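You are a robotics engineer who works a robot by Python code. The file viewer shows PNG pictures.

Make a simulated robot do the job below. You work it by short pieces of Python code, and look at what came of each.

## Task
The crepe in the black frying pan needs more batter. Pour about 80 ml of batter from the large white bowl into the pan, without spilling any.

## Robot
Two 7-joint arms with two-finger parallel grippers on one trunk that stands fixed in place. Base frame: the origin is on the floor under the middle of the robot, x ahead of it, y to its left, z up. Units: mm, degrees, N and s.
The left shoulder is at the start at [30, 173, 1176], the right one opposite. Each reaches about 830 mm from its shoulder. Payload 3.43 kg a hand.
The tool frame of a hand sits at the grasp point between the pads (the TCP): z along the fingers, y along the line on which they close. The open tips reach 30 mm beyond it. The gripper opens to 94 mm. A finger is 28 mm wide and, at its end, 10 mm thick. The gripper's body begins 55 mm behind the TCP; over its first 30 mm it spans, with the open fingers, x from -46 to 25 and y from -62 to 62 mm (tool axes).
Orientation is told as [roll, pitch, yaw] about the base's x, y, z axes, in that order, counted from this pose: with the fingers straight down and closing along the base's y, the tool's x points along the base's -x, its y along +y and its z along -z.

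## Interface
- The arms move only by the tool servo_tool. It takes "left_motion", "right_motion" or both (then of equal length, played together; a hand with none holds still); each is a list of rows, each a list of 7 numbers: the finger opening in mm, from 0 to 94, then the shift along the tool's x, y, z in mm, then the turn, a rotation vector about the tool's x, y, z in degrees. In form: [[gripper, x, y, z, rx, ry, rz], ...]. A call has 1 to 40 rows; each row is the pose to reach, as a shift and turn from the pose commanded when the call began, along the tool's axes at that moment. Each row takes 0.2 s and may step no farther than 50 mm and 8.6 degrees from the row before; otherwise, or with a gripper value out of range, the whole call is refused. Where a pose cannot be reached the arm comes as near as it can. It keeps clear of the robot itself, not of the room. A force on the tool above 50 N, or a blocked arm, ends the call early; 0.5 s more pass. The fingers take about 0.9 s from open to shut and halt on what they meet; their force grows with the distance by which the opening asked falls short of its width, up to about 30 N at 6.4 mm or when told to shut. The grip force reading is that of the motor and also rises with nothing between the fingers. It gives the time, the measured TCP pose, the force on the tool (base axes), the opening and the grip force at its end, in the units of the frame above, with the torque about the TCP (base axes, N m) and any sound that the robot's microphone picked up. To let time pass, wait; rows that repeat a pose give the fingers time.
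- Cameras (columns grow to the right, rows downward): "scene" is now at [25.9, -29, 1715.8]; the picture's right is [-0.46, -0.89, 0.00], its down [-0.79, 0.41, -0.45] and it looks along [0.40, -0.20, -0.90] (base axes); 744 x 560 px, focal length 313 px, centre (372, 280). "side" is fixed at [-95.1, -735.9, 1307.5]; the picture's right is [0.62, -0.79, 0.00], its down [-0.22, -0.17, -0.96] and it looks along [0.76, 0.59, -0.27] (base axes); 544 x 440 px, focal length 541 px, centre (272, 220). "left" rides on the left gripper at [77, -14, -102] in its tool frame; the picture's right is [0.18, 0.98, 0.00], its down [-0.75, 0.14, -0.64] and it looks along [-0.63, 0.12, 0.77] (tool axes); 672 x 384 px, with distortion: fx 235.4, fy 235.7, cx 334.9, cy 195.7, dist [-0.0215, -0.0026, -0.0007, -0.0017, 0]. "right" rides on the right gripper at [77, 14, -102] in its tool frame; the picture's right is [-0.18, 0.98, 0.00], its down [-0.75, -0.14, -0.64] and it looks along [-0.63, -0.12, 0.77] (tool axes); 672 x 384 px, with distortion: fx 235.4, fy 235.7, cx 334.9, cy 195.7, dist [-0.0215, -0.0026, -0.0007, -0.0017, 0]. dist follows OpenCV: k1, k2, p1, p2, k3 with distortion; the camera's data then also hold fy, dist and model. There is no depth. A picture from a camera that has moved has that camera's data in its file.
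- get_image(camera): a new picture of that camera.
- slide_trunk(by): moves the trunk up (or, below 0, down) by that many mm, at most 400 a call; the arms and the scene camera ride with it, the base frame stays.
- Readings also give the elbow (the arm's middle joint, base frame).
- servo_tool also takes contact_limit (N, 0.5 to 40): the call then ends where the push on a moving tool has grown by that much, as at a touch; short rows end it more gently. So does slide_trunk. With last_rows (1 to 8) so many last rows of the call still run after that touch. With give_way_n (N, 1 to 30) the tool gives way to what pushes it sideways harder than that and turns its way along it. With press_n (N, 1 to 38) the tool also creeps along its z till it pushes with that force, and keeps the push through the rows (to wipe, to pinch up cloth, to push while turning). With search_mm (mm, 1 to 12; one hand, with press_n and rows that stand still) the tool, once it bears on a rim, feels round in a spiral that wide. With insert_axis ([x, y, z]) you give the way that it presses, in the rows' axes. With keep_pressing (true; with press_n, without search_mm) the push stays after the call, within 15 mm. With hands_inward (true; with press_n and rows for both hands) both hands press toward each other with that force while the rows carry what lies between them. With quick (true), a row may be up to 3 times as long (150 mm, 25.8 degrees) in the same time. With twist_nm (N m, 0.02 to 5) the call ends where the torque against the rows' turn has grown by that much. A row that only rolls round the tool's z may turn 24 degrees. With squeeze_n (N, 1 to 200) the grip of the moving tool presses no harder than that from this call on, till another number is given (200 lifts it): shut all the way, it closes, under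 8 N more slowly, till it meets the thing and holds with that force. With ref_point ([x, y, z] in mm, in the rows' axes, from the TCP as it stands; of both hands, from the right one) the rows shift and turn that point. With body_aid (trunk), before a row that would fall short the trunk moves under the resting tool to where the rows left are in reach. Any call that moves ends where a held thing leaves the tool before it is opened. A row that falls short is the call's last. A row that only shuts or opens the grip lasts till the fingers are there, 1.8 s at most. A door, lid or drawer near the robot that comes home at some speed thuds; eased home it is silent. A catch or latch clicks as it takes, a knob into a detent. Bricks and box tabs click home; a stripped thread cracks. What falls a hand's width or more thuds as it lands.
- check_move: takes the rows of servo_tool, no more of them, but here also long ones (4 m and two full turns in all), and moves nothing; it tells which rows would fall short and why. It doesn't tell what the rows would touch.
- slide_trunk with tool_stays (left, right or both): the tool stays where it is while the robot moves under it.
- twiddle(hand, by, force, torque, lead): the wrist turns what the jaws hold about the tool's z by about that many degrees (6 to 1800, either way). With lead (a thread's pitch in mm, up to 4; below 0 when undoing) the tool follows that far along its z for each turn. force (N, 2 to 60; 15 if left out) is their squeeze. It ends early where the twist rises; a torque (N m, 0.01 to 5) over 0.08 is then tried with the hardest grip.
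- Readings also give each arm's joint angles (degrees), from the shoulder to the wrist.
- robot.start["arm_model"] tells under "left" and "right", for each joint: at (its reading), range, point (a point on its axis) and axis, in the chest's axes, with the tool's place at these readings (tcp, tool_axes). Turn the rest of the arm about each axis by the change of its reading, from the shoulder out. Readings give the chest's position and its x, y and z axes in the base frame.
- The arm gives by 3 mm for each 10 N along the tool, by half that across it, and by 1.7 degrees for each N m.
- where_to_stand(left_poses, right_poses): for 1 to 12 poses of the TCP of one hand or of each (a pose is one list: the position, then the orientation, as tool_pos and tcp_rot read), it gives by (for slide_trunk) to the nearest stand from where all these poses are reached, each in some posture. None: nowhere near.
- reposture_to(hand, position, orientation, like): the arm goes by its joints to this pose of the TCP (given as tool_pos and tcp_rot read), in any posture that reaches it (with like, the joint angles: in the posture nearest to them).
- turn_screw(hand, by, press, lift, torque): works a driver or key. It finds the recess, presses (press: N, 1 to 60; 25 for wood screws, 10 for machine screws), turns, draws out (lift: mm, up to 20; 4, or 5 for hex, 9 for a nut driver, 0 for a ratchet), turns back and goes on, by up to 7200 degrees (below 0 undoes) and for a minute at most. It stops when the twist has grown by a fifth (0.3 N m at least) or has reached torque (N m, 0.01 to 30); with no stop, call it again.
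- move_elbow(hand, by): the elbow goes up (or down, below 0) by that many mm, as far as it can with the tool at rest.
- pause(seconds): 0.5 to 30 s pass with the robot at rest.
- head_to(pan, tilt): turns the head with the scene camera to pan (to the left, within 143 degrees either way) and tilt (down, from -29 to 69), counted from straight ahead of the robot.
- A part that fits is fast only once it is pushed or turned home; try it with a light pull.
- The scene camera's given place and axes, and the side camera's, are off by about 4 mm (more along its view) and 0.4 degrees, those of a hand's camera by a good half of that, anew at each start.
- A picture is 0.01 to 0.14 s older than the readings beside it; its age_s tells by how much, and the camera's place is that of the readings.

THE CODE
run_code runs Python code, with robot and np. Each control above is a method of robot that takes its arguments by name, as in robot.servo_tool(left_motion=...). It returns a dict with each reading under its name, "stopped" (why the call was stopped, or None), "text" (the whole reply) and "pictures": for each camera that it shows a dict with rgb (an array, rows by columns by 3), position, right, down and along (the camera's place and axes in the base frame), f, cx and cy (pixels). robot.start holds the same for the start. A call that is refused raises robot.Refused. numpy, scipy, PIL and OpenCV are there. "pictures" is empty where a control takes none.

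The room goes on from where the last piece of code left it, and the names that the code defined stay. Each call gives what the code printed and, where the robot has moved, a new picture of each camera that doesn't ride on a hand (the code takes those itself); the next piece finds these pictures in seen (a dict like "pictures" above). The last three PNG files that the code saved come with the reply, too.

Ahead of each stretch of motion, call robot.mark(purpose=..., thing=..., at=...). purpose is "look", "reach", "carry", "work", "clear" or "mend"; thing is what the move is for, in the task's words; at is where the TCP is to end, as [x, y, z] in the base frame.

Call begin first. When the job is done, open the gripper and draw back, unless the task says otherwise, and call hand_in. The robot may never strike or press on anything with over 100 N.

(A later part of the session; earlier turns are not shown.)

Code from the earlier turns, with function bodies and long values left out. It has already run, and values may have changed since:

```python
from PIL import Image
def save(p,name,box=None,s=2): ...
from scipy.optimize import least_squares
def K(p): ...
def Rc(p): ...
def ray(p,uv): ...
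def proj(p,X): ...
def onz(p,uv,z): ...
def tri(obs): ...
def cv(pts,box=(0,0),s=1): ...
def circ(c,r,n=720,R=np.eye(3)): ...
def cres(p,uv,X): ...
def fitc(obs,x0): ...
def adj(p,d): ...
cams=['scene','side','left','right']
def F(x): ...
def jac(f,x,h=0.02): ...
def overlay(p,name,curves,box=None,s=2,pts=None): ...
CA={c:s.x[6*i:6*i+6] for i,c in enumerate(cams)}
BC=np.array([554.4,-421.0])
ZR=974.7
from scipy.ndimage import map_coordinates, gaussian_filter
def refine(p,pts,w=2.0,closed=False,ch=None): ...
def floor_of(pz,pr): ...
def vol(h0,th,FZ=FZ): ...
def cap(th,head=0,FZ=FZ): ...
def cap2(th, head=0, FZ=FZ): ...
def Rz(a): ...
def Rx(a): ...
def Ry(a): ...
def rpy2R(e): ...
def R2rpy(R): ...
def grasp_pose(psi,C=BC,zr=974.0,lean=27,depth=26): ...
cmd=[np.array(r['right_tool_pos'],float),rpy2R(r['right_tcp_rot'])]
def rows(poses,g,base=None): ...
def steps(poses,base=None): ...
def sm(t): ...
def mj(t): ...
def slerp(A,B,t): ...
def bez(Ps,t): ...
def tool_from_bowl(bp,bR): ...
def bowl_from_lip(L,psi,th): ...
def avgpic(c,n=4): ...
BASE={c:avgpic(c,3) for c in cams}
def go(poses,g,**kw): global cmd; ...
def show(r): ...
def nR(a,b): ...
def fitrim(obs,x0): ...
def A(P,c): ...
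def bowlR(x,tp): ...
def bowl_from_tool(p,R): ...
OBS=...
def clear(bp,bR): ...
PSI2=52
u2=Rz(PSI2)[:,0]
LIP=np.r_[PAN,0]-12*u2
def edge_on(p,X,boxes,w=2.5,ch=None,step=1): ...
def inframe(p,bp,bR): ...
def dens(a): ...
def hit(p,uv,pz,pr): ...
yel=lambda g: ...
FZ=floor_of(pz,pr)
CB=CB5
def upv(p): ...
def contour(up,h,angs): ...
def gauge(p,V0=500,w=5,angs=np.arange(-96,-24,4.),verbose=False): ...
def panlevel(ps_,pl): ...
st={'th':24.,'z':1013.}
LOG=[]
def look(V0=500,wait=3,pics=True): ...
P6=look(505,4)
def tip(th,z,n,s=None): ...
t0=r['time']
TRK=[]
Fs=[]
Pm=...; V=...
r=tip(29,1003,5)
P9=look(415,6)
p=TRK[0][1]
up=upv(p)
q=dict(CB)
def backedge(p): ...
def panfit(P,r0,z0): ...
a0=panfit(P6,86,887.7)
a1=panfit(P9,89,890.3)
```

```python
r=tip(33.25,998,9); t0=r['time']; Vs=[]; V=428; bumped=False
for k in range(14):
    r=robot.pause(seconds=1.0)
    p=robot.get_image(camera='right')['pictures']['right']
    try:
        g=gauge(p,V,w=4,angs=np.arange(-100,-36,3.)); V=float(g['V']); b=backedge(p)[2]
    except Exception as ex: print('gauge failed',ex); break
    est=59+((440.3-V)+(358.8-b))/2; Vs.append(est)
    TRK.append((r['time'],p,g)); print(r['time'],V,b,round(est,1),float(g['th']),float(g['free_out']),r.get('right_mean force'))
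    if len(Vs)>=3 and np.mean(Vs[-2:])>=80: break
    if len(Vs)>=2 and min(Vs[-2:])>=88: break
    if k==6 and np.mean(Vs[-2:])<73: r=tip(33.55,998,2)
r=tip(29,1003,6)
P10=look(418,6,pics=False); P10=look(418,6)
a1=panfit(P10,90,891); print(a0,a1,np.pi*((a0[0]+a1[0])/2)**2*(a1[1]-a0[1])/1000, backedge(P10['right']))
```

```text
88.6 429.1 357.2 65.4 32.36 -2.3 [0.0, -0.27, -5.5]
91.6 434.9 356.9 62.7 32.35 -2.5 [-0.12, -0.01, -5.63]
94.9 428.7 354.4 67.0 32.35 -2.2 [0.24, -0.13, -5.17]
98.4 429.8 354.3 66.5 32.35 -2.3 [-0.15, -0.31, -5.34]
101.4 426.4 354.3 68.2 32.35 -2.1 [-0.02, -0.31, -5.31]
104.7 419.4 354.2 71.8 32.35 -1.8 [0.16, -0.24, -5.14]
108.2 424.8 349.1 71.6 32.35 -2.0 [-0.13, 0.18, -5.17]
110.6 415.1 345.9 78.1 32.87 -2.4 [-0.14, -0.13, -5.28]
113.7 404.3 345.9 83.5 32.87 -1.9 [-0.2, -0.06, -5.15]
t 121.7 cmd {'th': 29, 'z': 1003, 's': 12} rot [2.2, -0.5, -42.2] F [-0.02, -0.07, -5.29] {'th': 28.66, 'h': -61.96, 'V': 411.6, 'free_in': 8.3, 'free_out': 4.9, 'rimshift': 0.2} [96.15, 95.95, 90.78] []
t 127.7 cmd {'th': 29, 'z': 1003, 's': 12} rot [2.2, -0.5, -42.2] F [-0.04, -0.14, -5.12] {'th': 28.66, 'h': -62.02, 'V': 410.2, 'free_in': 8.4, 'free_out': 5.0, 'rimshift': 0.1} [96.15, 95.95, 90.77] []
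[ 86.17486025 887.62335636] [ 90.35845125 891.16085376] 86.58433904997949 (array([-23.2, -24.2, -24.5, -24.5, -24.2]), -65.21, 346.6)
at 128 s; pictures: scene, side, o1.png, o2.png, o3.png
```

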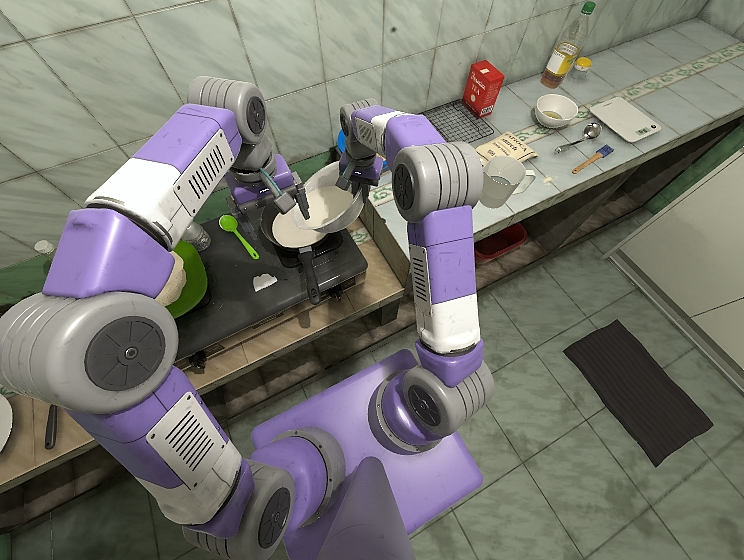

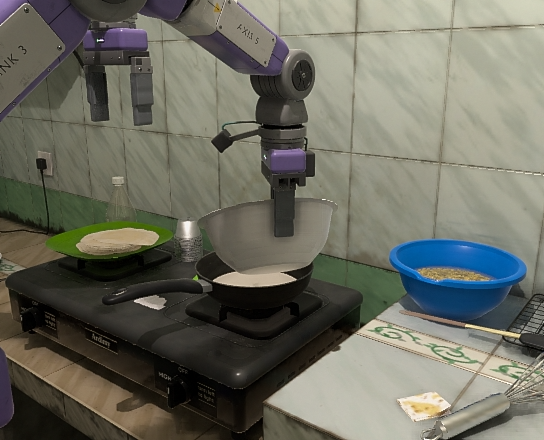

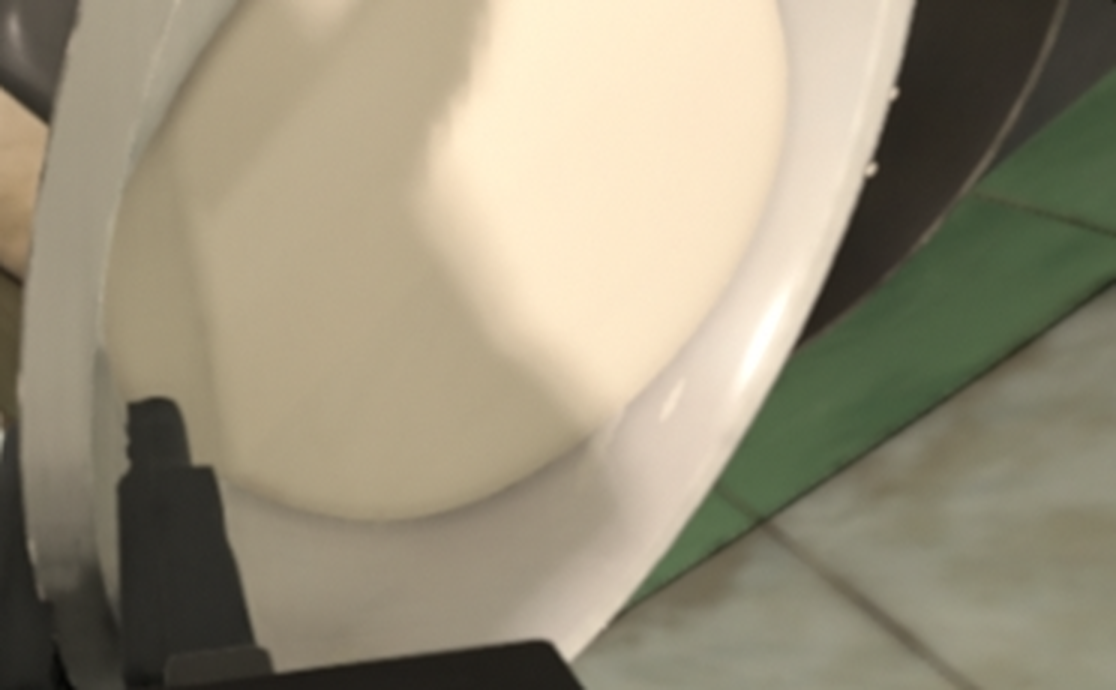

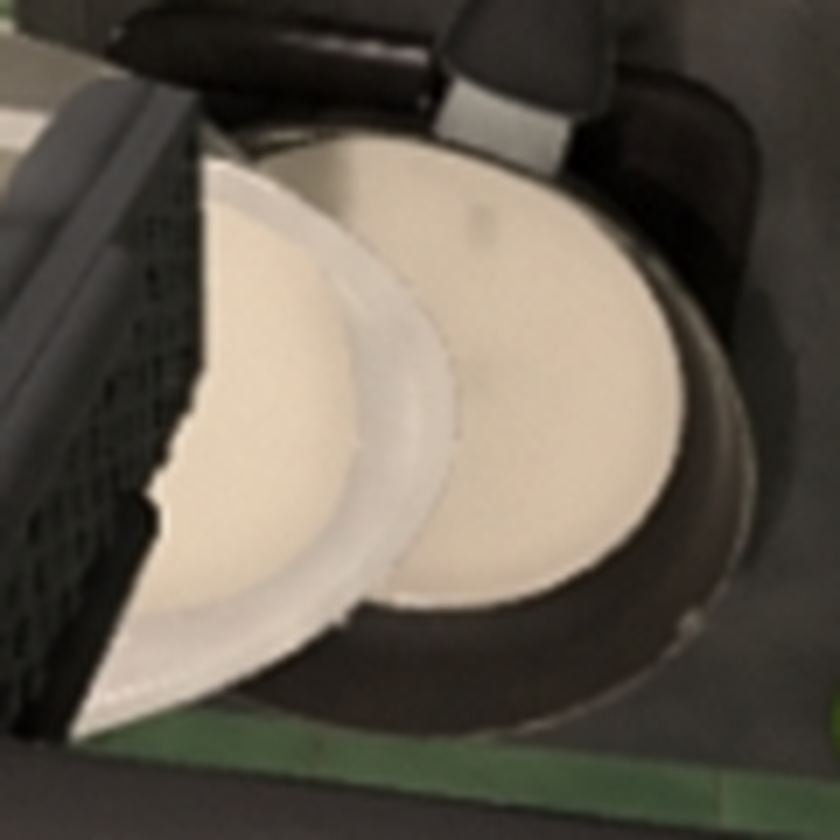

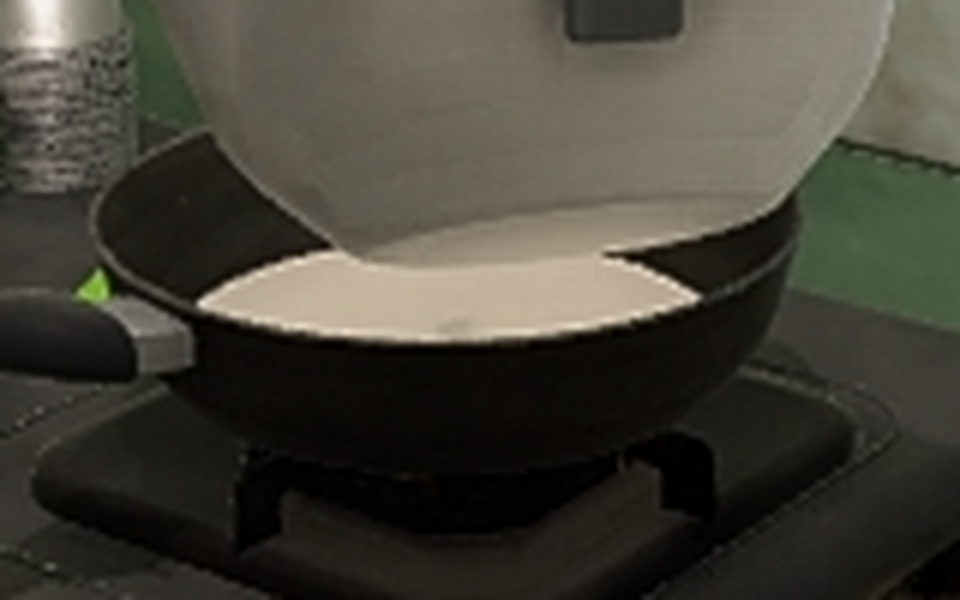

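```python
bpA,bRA=bowl_from_tool(*cmd); LA=bpA+bRA@[119.3,0,0]
bRE=Rz(46)@Ry(0.7); bpE=np.r_[BC,ZR+7]; LE=bpE+bRE@[119.3,0,0]
n=38; back=[]
for i in range(1,n+1):
    t=i/n; b=mj(t/0.36); a=mj((t-0.2)/0.62); c=mj((t-0.62)/0.38)
    bR=Rz(PSI2+(46-PSI2)*a)@Ry(29+(4-29)*b+(0.7-4)*c)
    L=LA+(LE-LA)*a; L[2]=LA[2]+(1060-LA[2])*b+(LE[2]-1060)*c
    bp=L-bR@[119.3,0,0]; back.append(tool_from_bowl(bp,bR))
cl=[clear(*bowl_from_tool(*q)) for q in back]
mins={k:min(c[0][k] for c in cl) for k in OBS}; print(mins,[c[1] for c in cl],steps(back))
assert min(mins.values())>=15
ck=robot.check_move(right_motion=rows(back,0))['text']; print(ck); assert 'every row is in reach' in ck
robot.mark(purpose='carry',thing='large white bowl back to its place',at=[float(v) for v in back[-1][0]-[0,0,7]])
r=go(back,0); show(r)
P11={c:avgpic(c,1) for c in ['side','left']}
overlay(A(P11,'side'),'o2.png',[circ(np.r_[BC,ZR+7],119.3,180)],(270,240,510,420),5)
overlay(A(P11,'left'),'o3.png',[circ(np.r_[BC,ZR+7],119.3,180)],(0,0,380,240),4)
```

```text
{'pan': 22, 'handle': 53, 'blue': 26} [955, 955, 956, 957, 959, 961, 964, 967, 969, 971, 973, 974, 974, 974, 974, 974, 974, 974, 974, 974, 974, 974, 974, 974, 974, 971, 967, 960, 951, 941, 930, 919, 910, 902, 896, 892, 891, 890] (np.float64(17.089472425204242), np.float64(3.3975266606681354))
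every row is in reach
time: 136.1
right_tool_pos: [484.9, -491.8, 963.4]
right_tcp_rot: [30.2, 1.4, -47.9]
right_ft_force: [0.0, -0.4, -4.4]
right_torque: [-0.36, 0.33, 0.0]
right_width: 13.7
right_grip_force: 29.6
right_joint angles: [43.5, 45.3, -2.2, 71.0, 22.7, 52.0, -12.5]
right_elbow: [213.1, -409.0, 1303.7]
right joints allow a turn about the tool's z of: [200.0, -200.0]
trunk travel left (down, up): [-293.0, 117.0]
chest position: [0.5, -0.2, 1177.0]
cmd [ 485.3 -491.7  963.8] [ 30.55   1.58 -47.82]
at 136 s; pictures: scene, side, o2.png, o3.png
```

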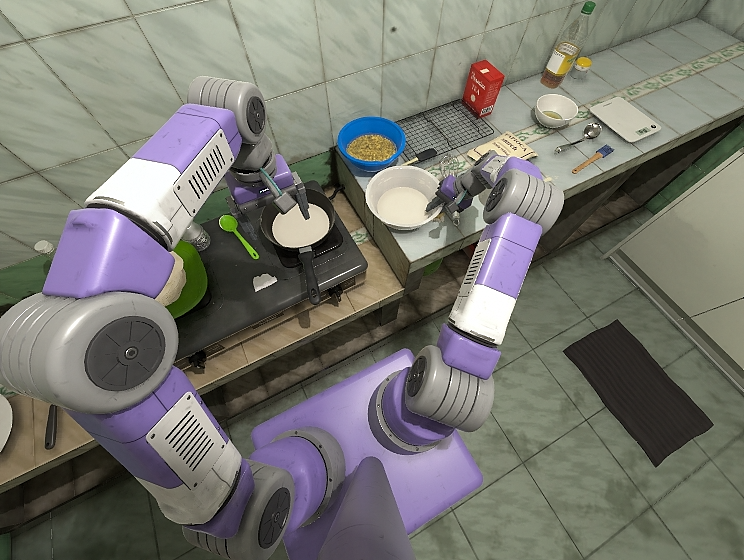

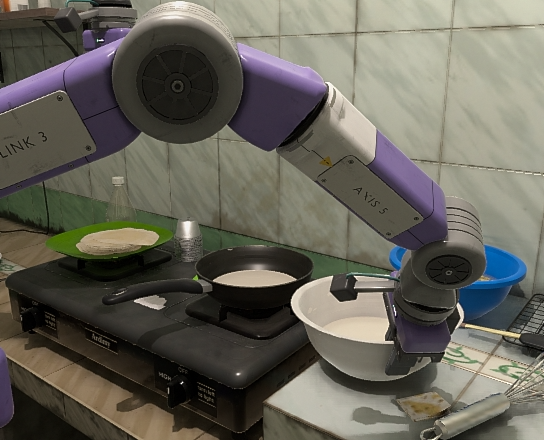

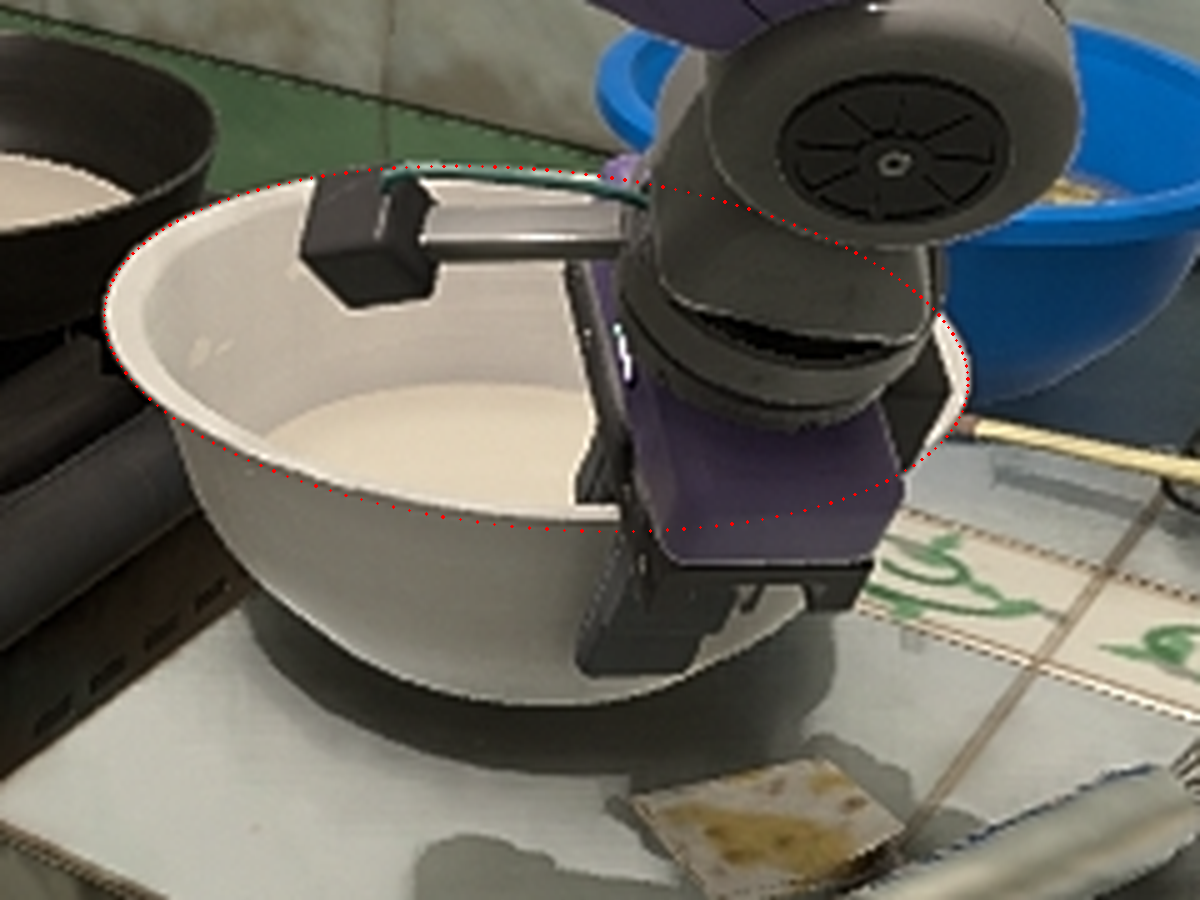

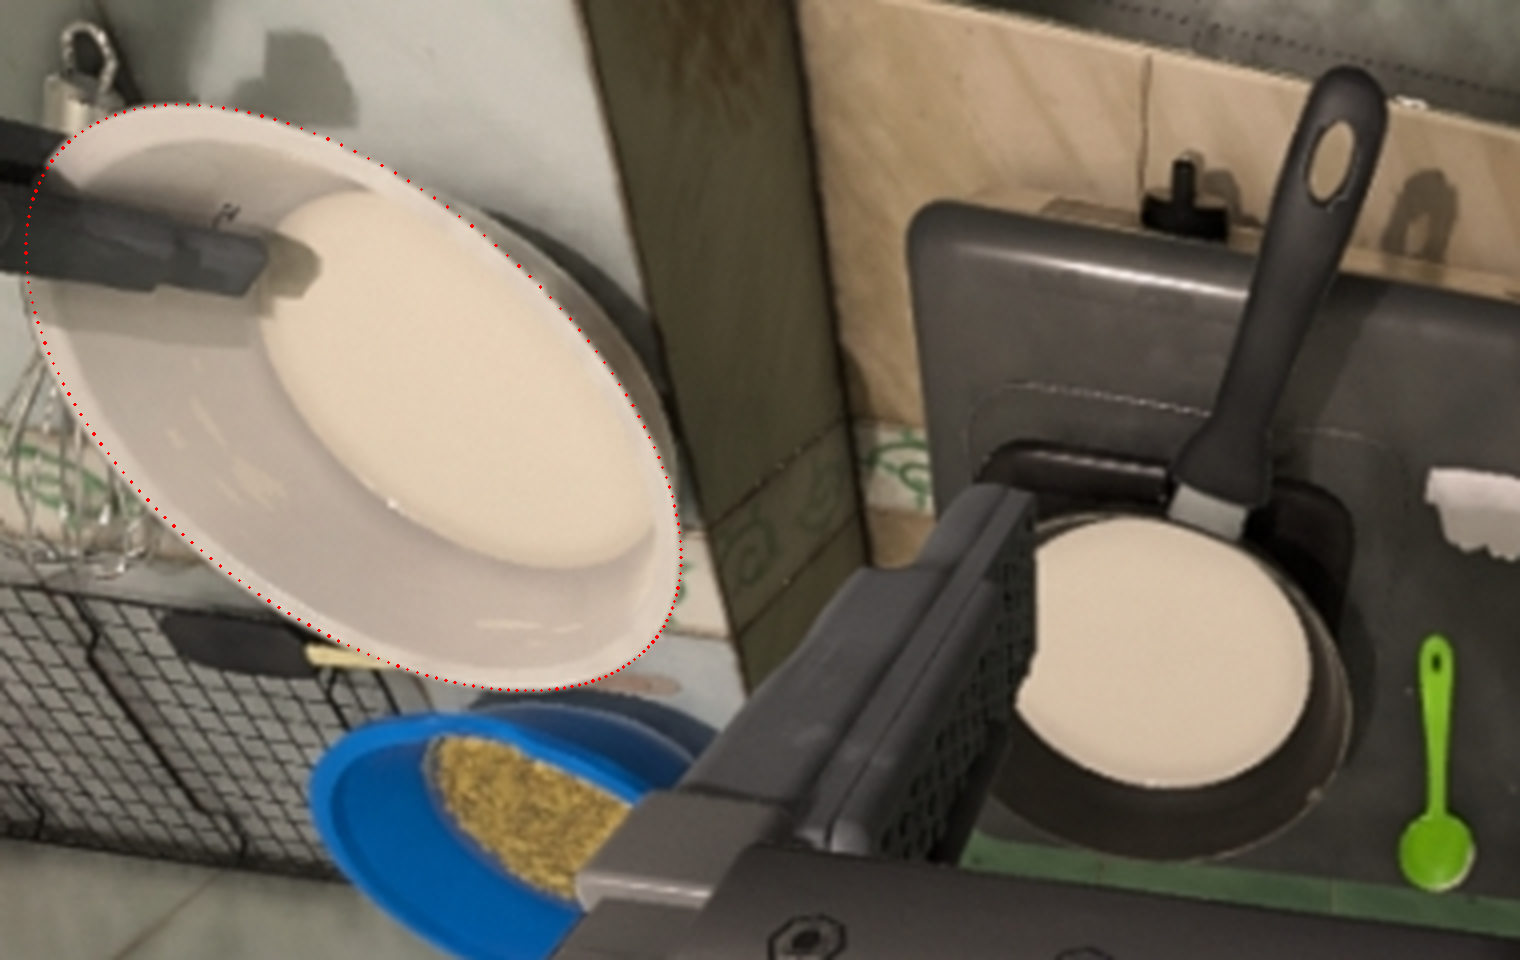

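```python
p0=cmd[0].copy(); Rk=cmd[1].copy()
robot.mark(purpose='carry',thing='large white bowl back to its place',at=[float(v) for v in p0-[0,0,10]])
r=go([(p0-[0,0,d],Rk) for d in (1.5,3.5,5.5,7,8,9,9.6,10,10,10)],0,contact_limit=4.5); show(r)
```

```text
time: 138.4
right_tool_pos: [485.6, -491.1, 955.4]
right_tcp_rot: [30.6, 1.5, -47.9]
right_ft_force: [-0.9, 1.3, -3.1]
right_mean force: [0.47, 0.65, -3.54]
right_torque: [-0.12, 0.16, 0.06]
right_width: 13.7
right_grip_force: 29.6
right_joint angles: [44.1, 46.5, -1.8, 70.7, 23.2, 51.4, -13.4]
right_elbow: [217.5, -408.4, 1301.7]
right joints allow a turn about the tool's z of: [200.0, -200.0]
trunk travel left (down, up): [-293.0, 117.0]
chest position: [0.3, -0.0, 1177.0]
cmd [ 485.3 -491.7  953.8] [ 30.55   1.58 -47.82]
at 138 s; pictures: scene, side
```

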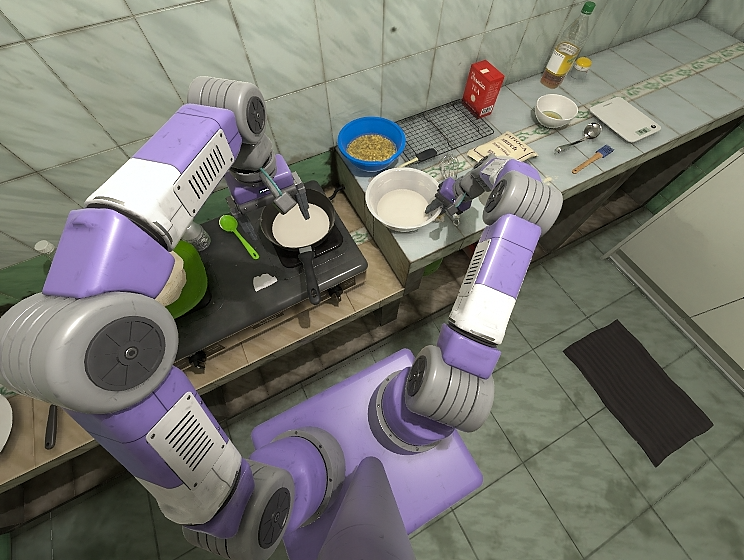

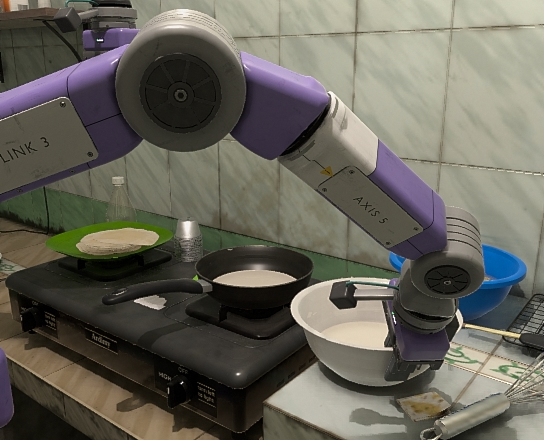

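```python
p0=cmd[0]-[0,0,1.6]; zt=Rk[:,2]
pe=p0-100*zt+np.array([-10,0,80])
robot.mark(purpose='clear',thing='large white bowl',at=[float(v) for v in pe])
ps=[(cmd[0]-[0,0,0.9],Rk),(p0,Rk),(p0,Rk),(p0,Rk)]; gs=[0,0,22,46]
n=11
for i in range(1,n+1):
    q=bez([p0,p0-80*zt,p0-110*zt,pe],sm(i/n)); ps.append((q,Rk)); gs.append(46 if (p0-q)@zt<95 else min(94,gs[-1]+14))
print([np.round(Rk.T@(q-p0)) for q,_ in ps[4:10]])
r=go(ps,gs); show(r)
P12={c:avgpic(c,3) for c in cams}
a1=panfit(P12,90,891); a0b=panfit(BASE,86,887.7); print(a0b,a1,np.pi*((a0b[0]+a1[0])/2)**2*(a1[1]-a0b[1])/1000)
def pair(c,box,s,name):
    ims=[Image.fromarray(np.asarray(P[c]['rgb']).astype(np.uint8)).crop(box) for P in (BASE,P12)]
    w,h=ims[0].size; im=Image.new('RGB',(w,2*h)); im.paste(ims[0],(0,0)); im.paste(ims[1],(0,h)); im.resize((int(w*s),int(2*h*s)),Image.LANCZOS).save(name)
pair('side',(90,225,544,440),3,'o1.png'); pair('scene',(210,150,470,310),4,'o2.png'); pair('left',(0,0,400,230),3,'o3.png')
```

```text
[array([ 0.,  0., -6.]), array([  0.,   0., -20.]), array([  0.,   0., -39.]), array([  0.,   1., -61.]), array([  1.,   3., -82.]), array([   2.,    6., -103.])]
time: 143.7
right_tool_pos: [438.9, -527.7, 1117.9]
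right_tcp_rot: [30.6, 1.6, -48.0]
right_ft_force: [0.3, -0.7, 0.1]
right_torque: [0.0, 0.01, -0.01]
right_width: 94.0
right_grip_force: 0.0
right_joint angles: [44.8, 30.3, -3.7, 67.0, 20.3, 70.9, -7.9]
right_elbow: [162.7, -390.2, 1374.5]
right joints allow a turn about the tool's z of: [190.0, -200.0]
trunk travel left (down, up): [-293.0, 117.0]
chest position: [0.1, 0.1, 1177.0]
cmd [ 439.3 -527.6 1118.3] [ 30.55   1.58 -47.82]
[ 86.10958495 887.74081385] [ 90.35752618 891.17371481] 83.96121382164415
at 144 s; pictures: scene, side, o1.png, o2.png, o3.png
```

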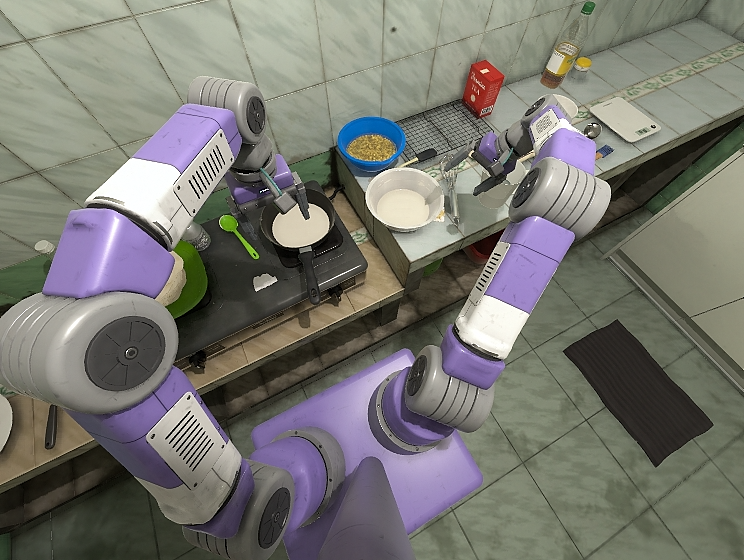

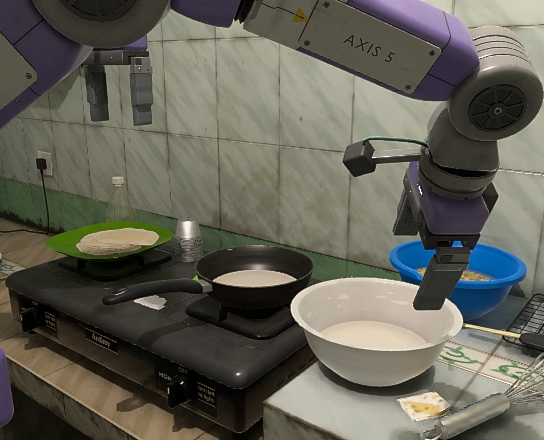

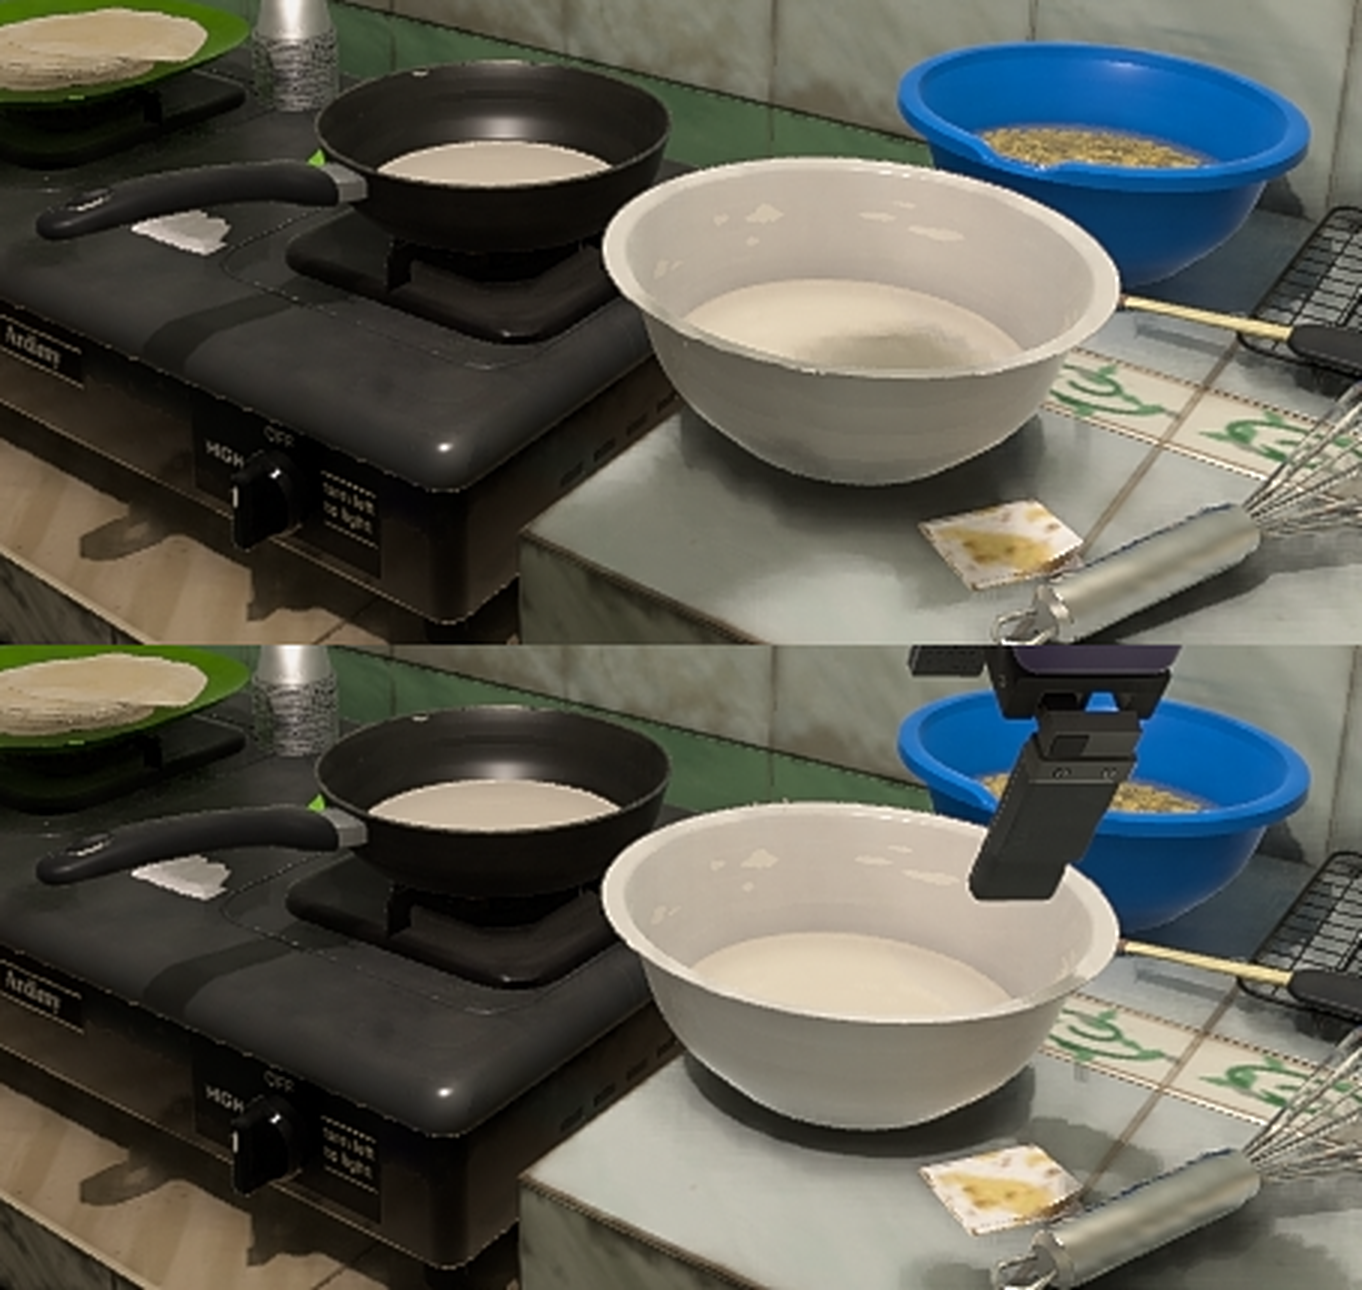

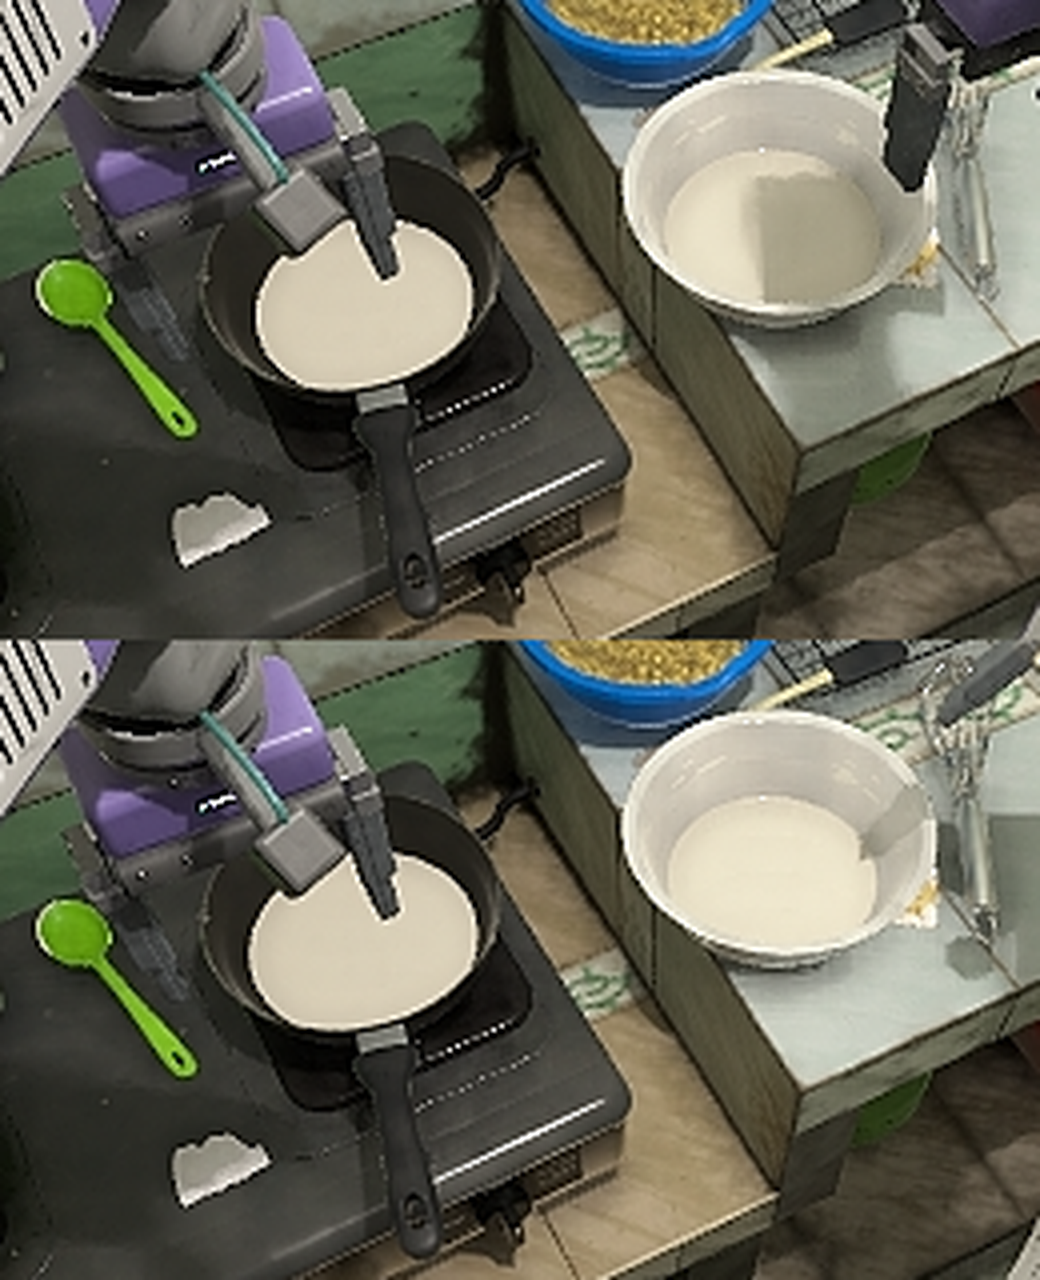

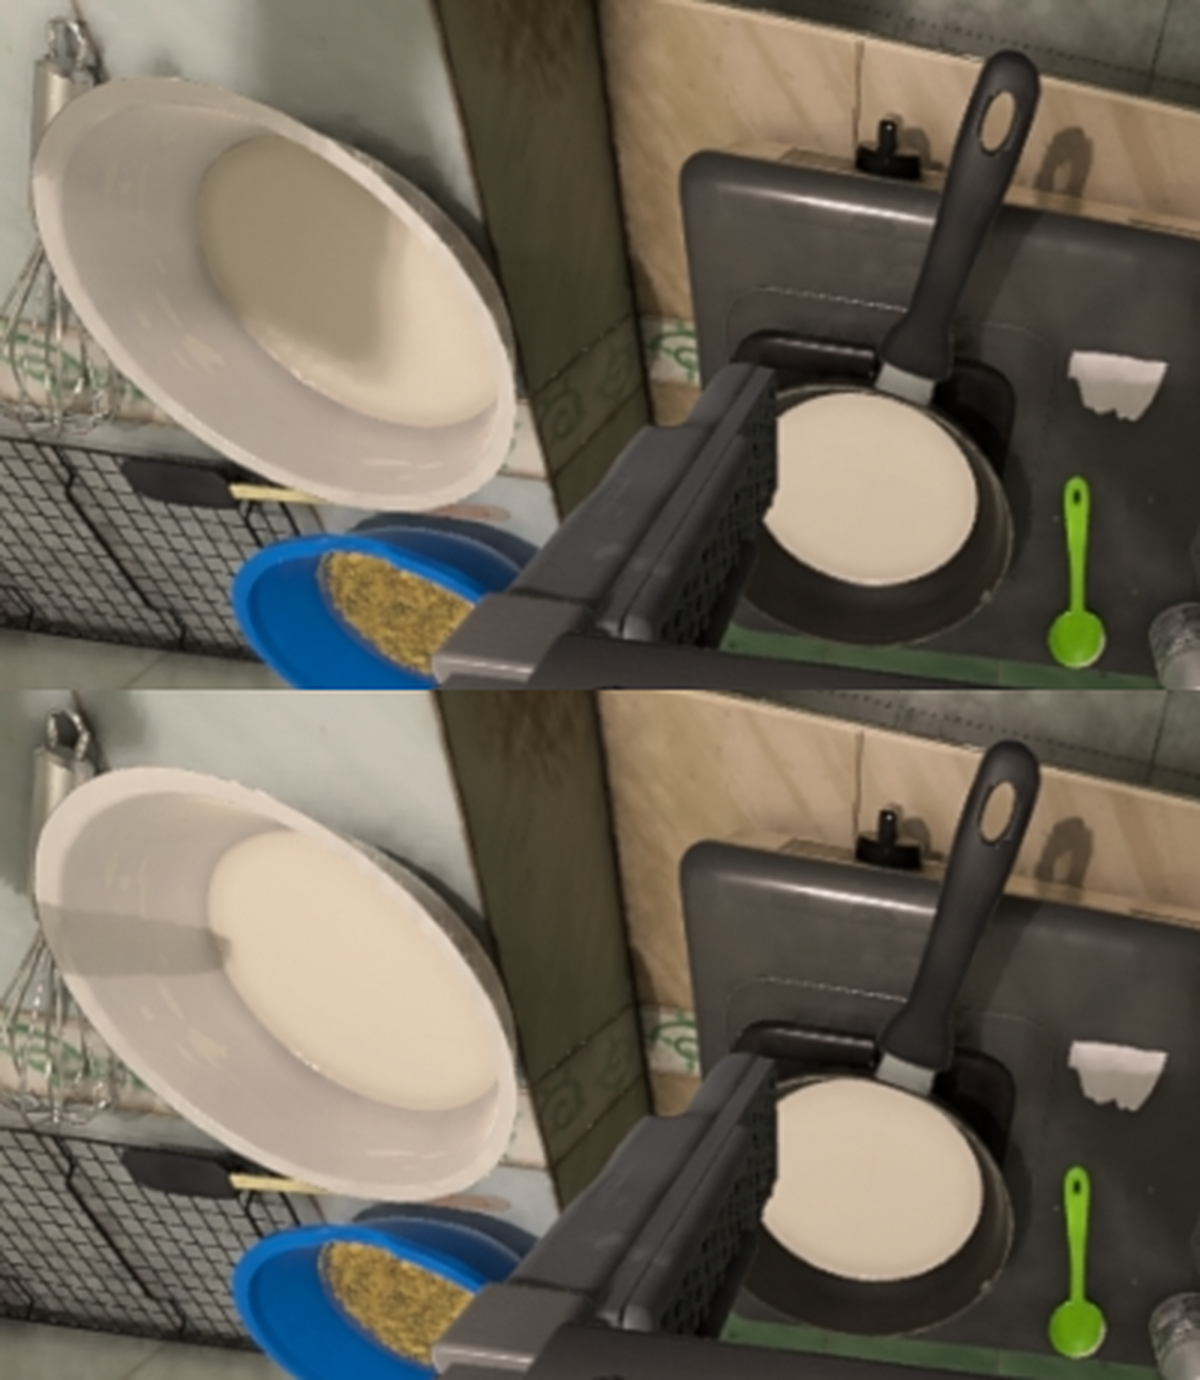

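Request:
hand_in()

```text
Handed in.
```

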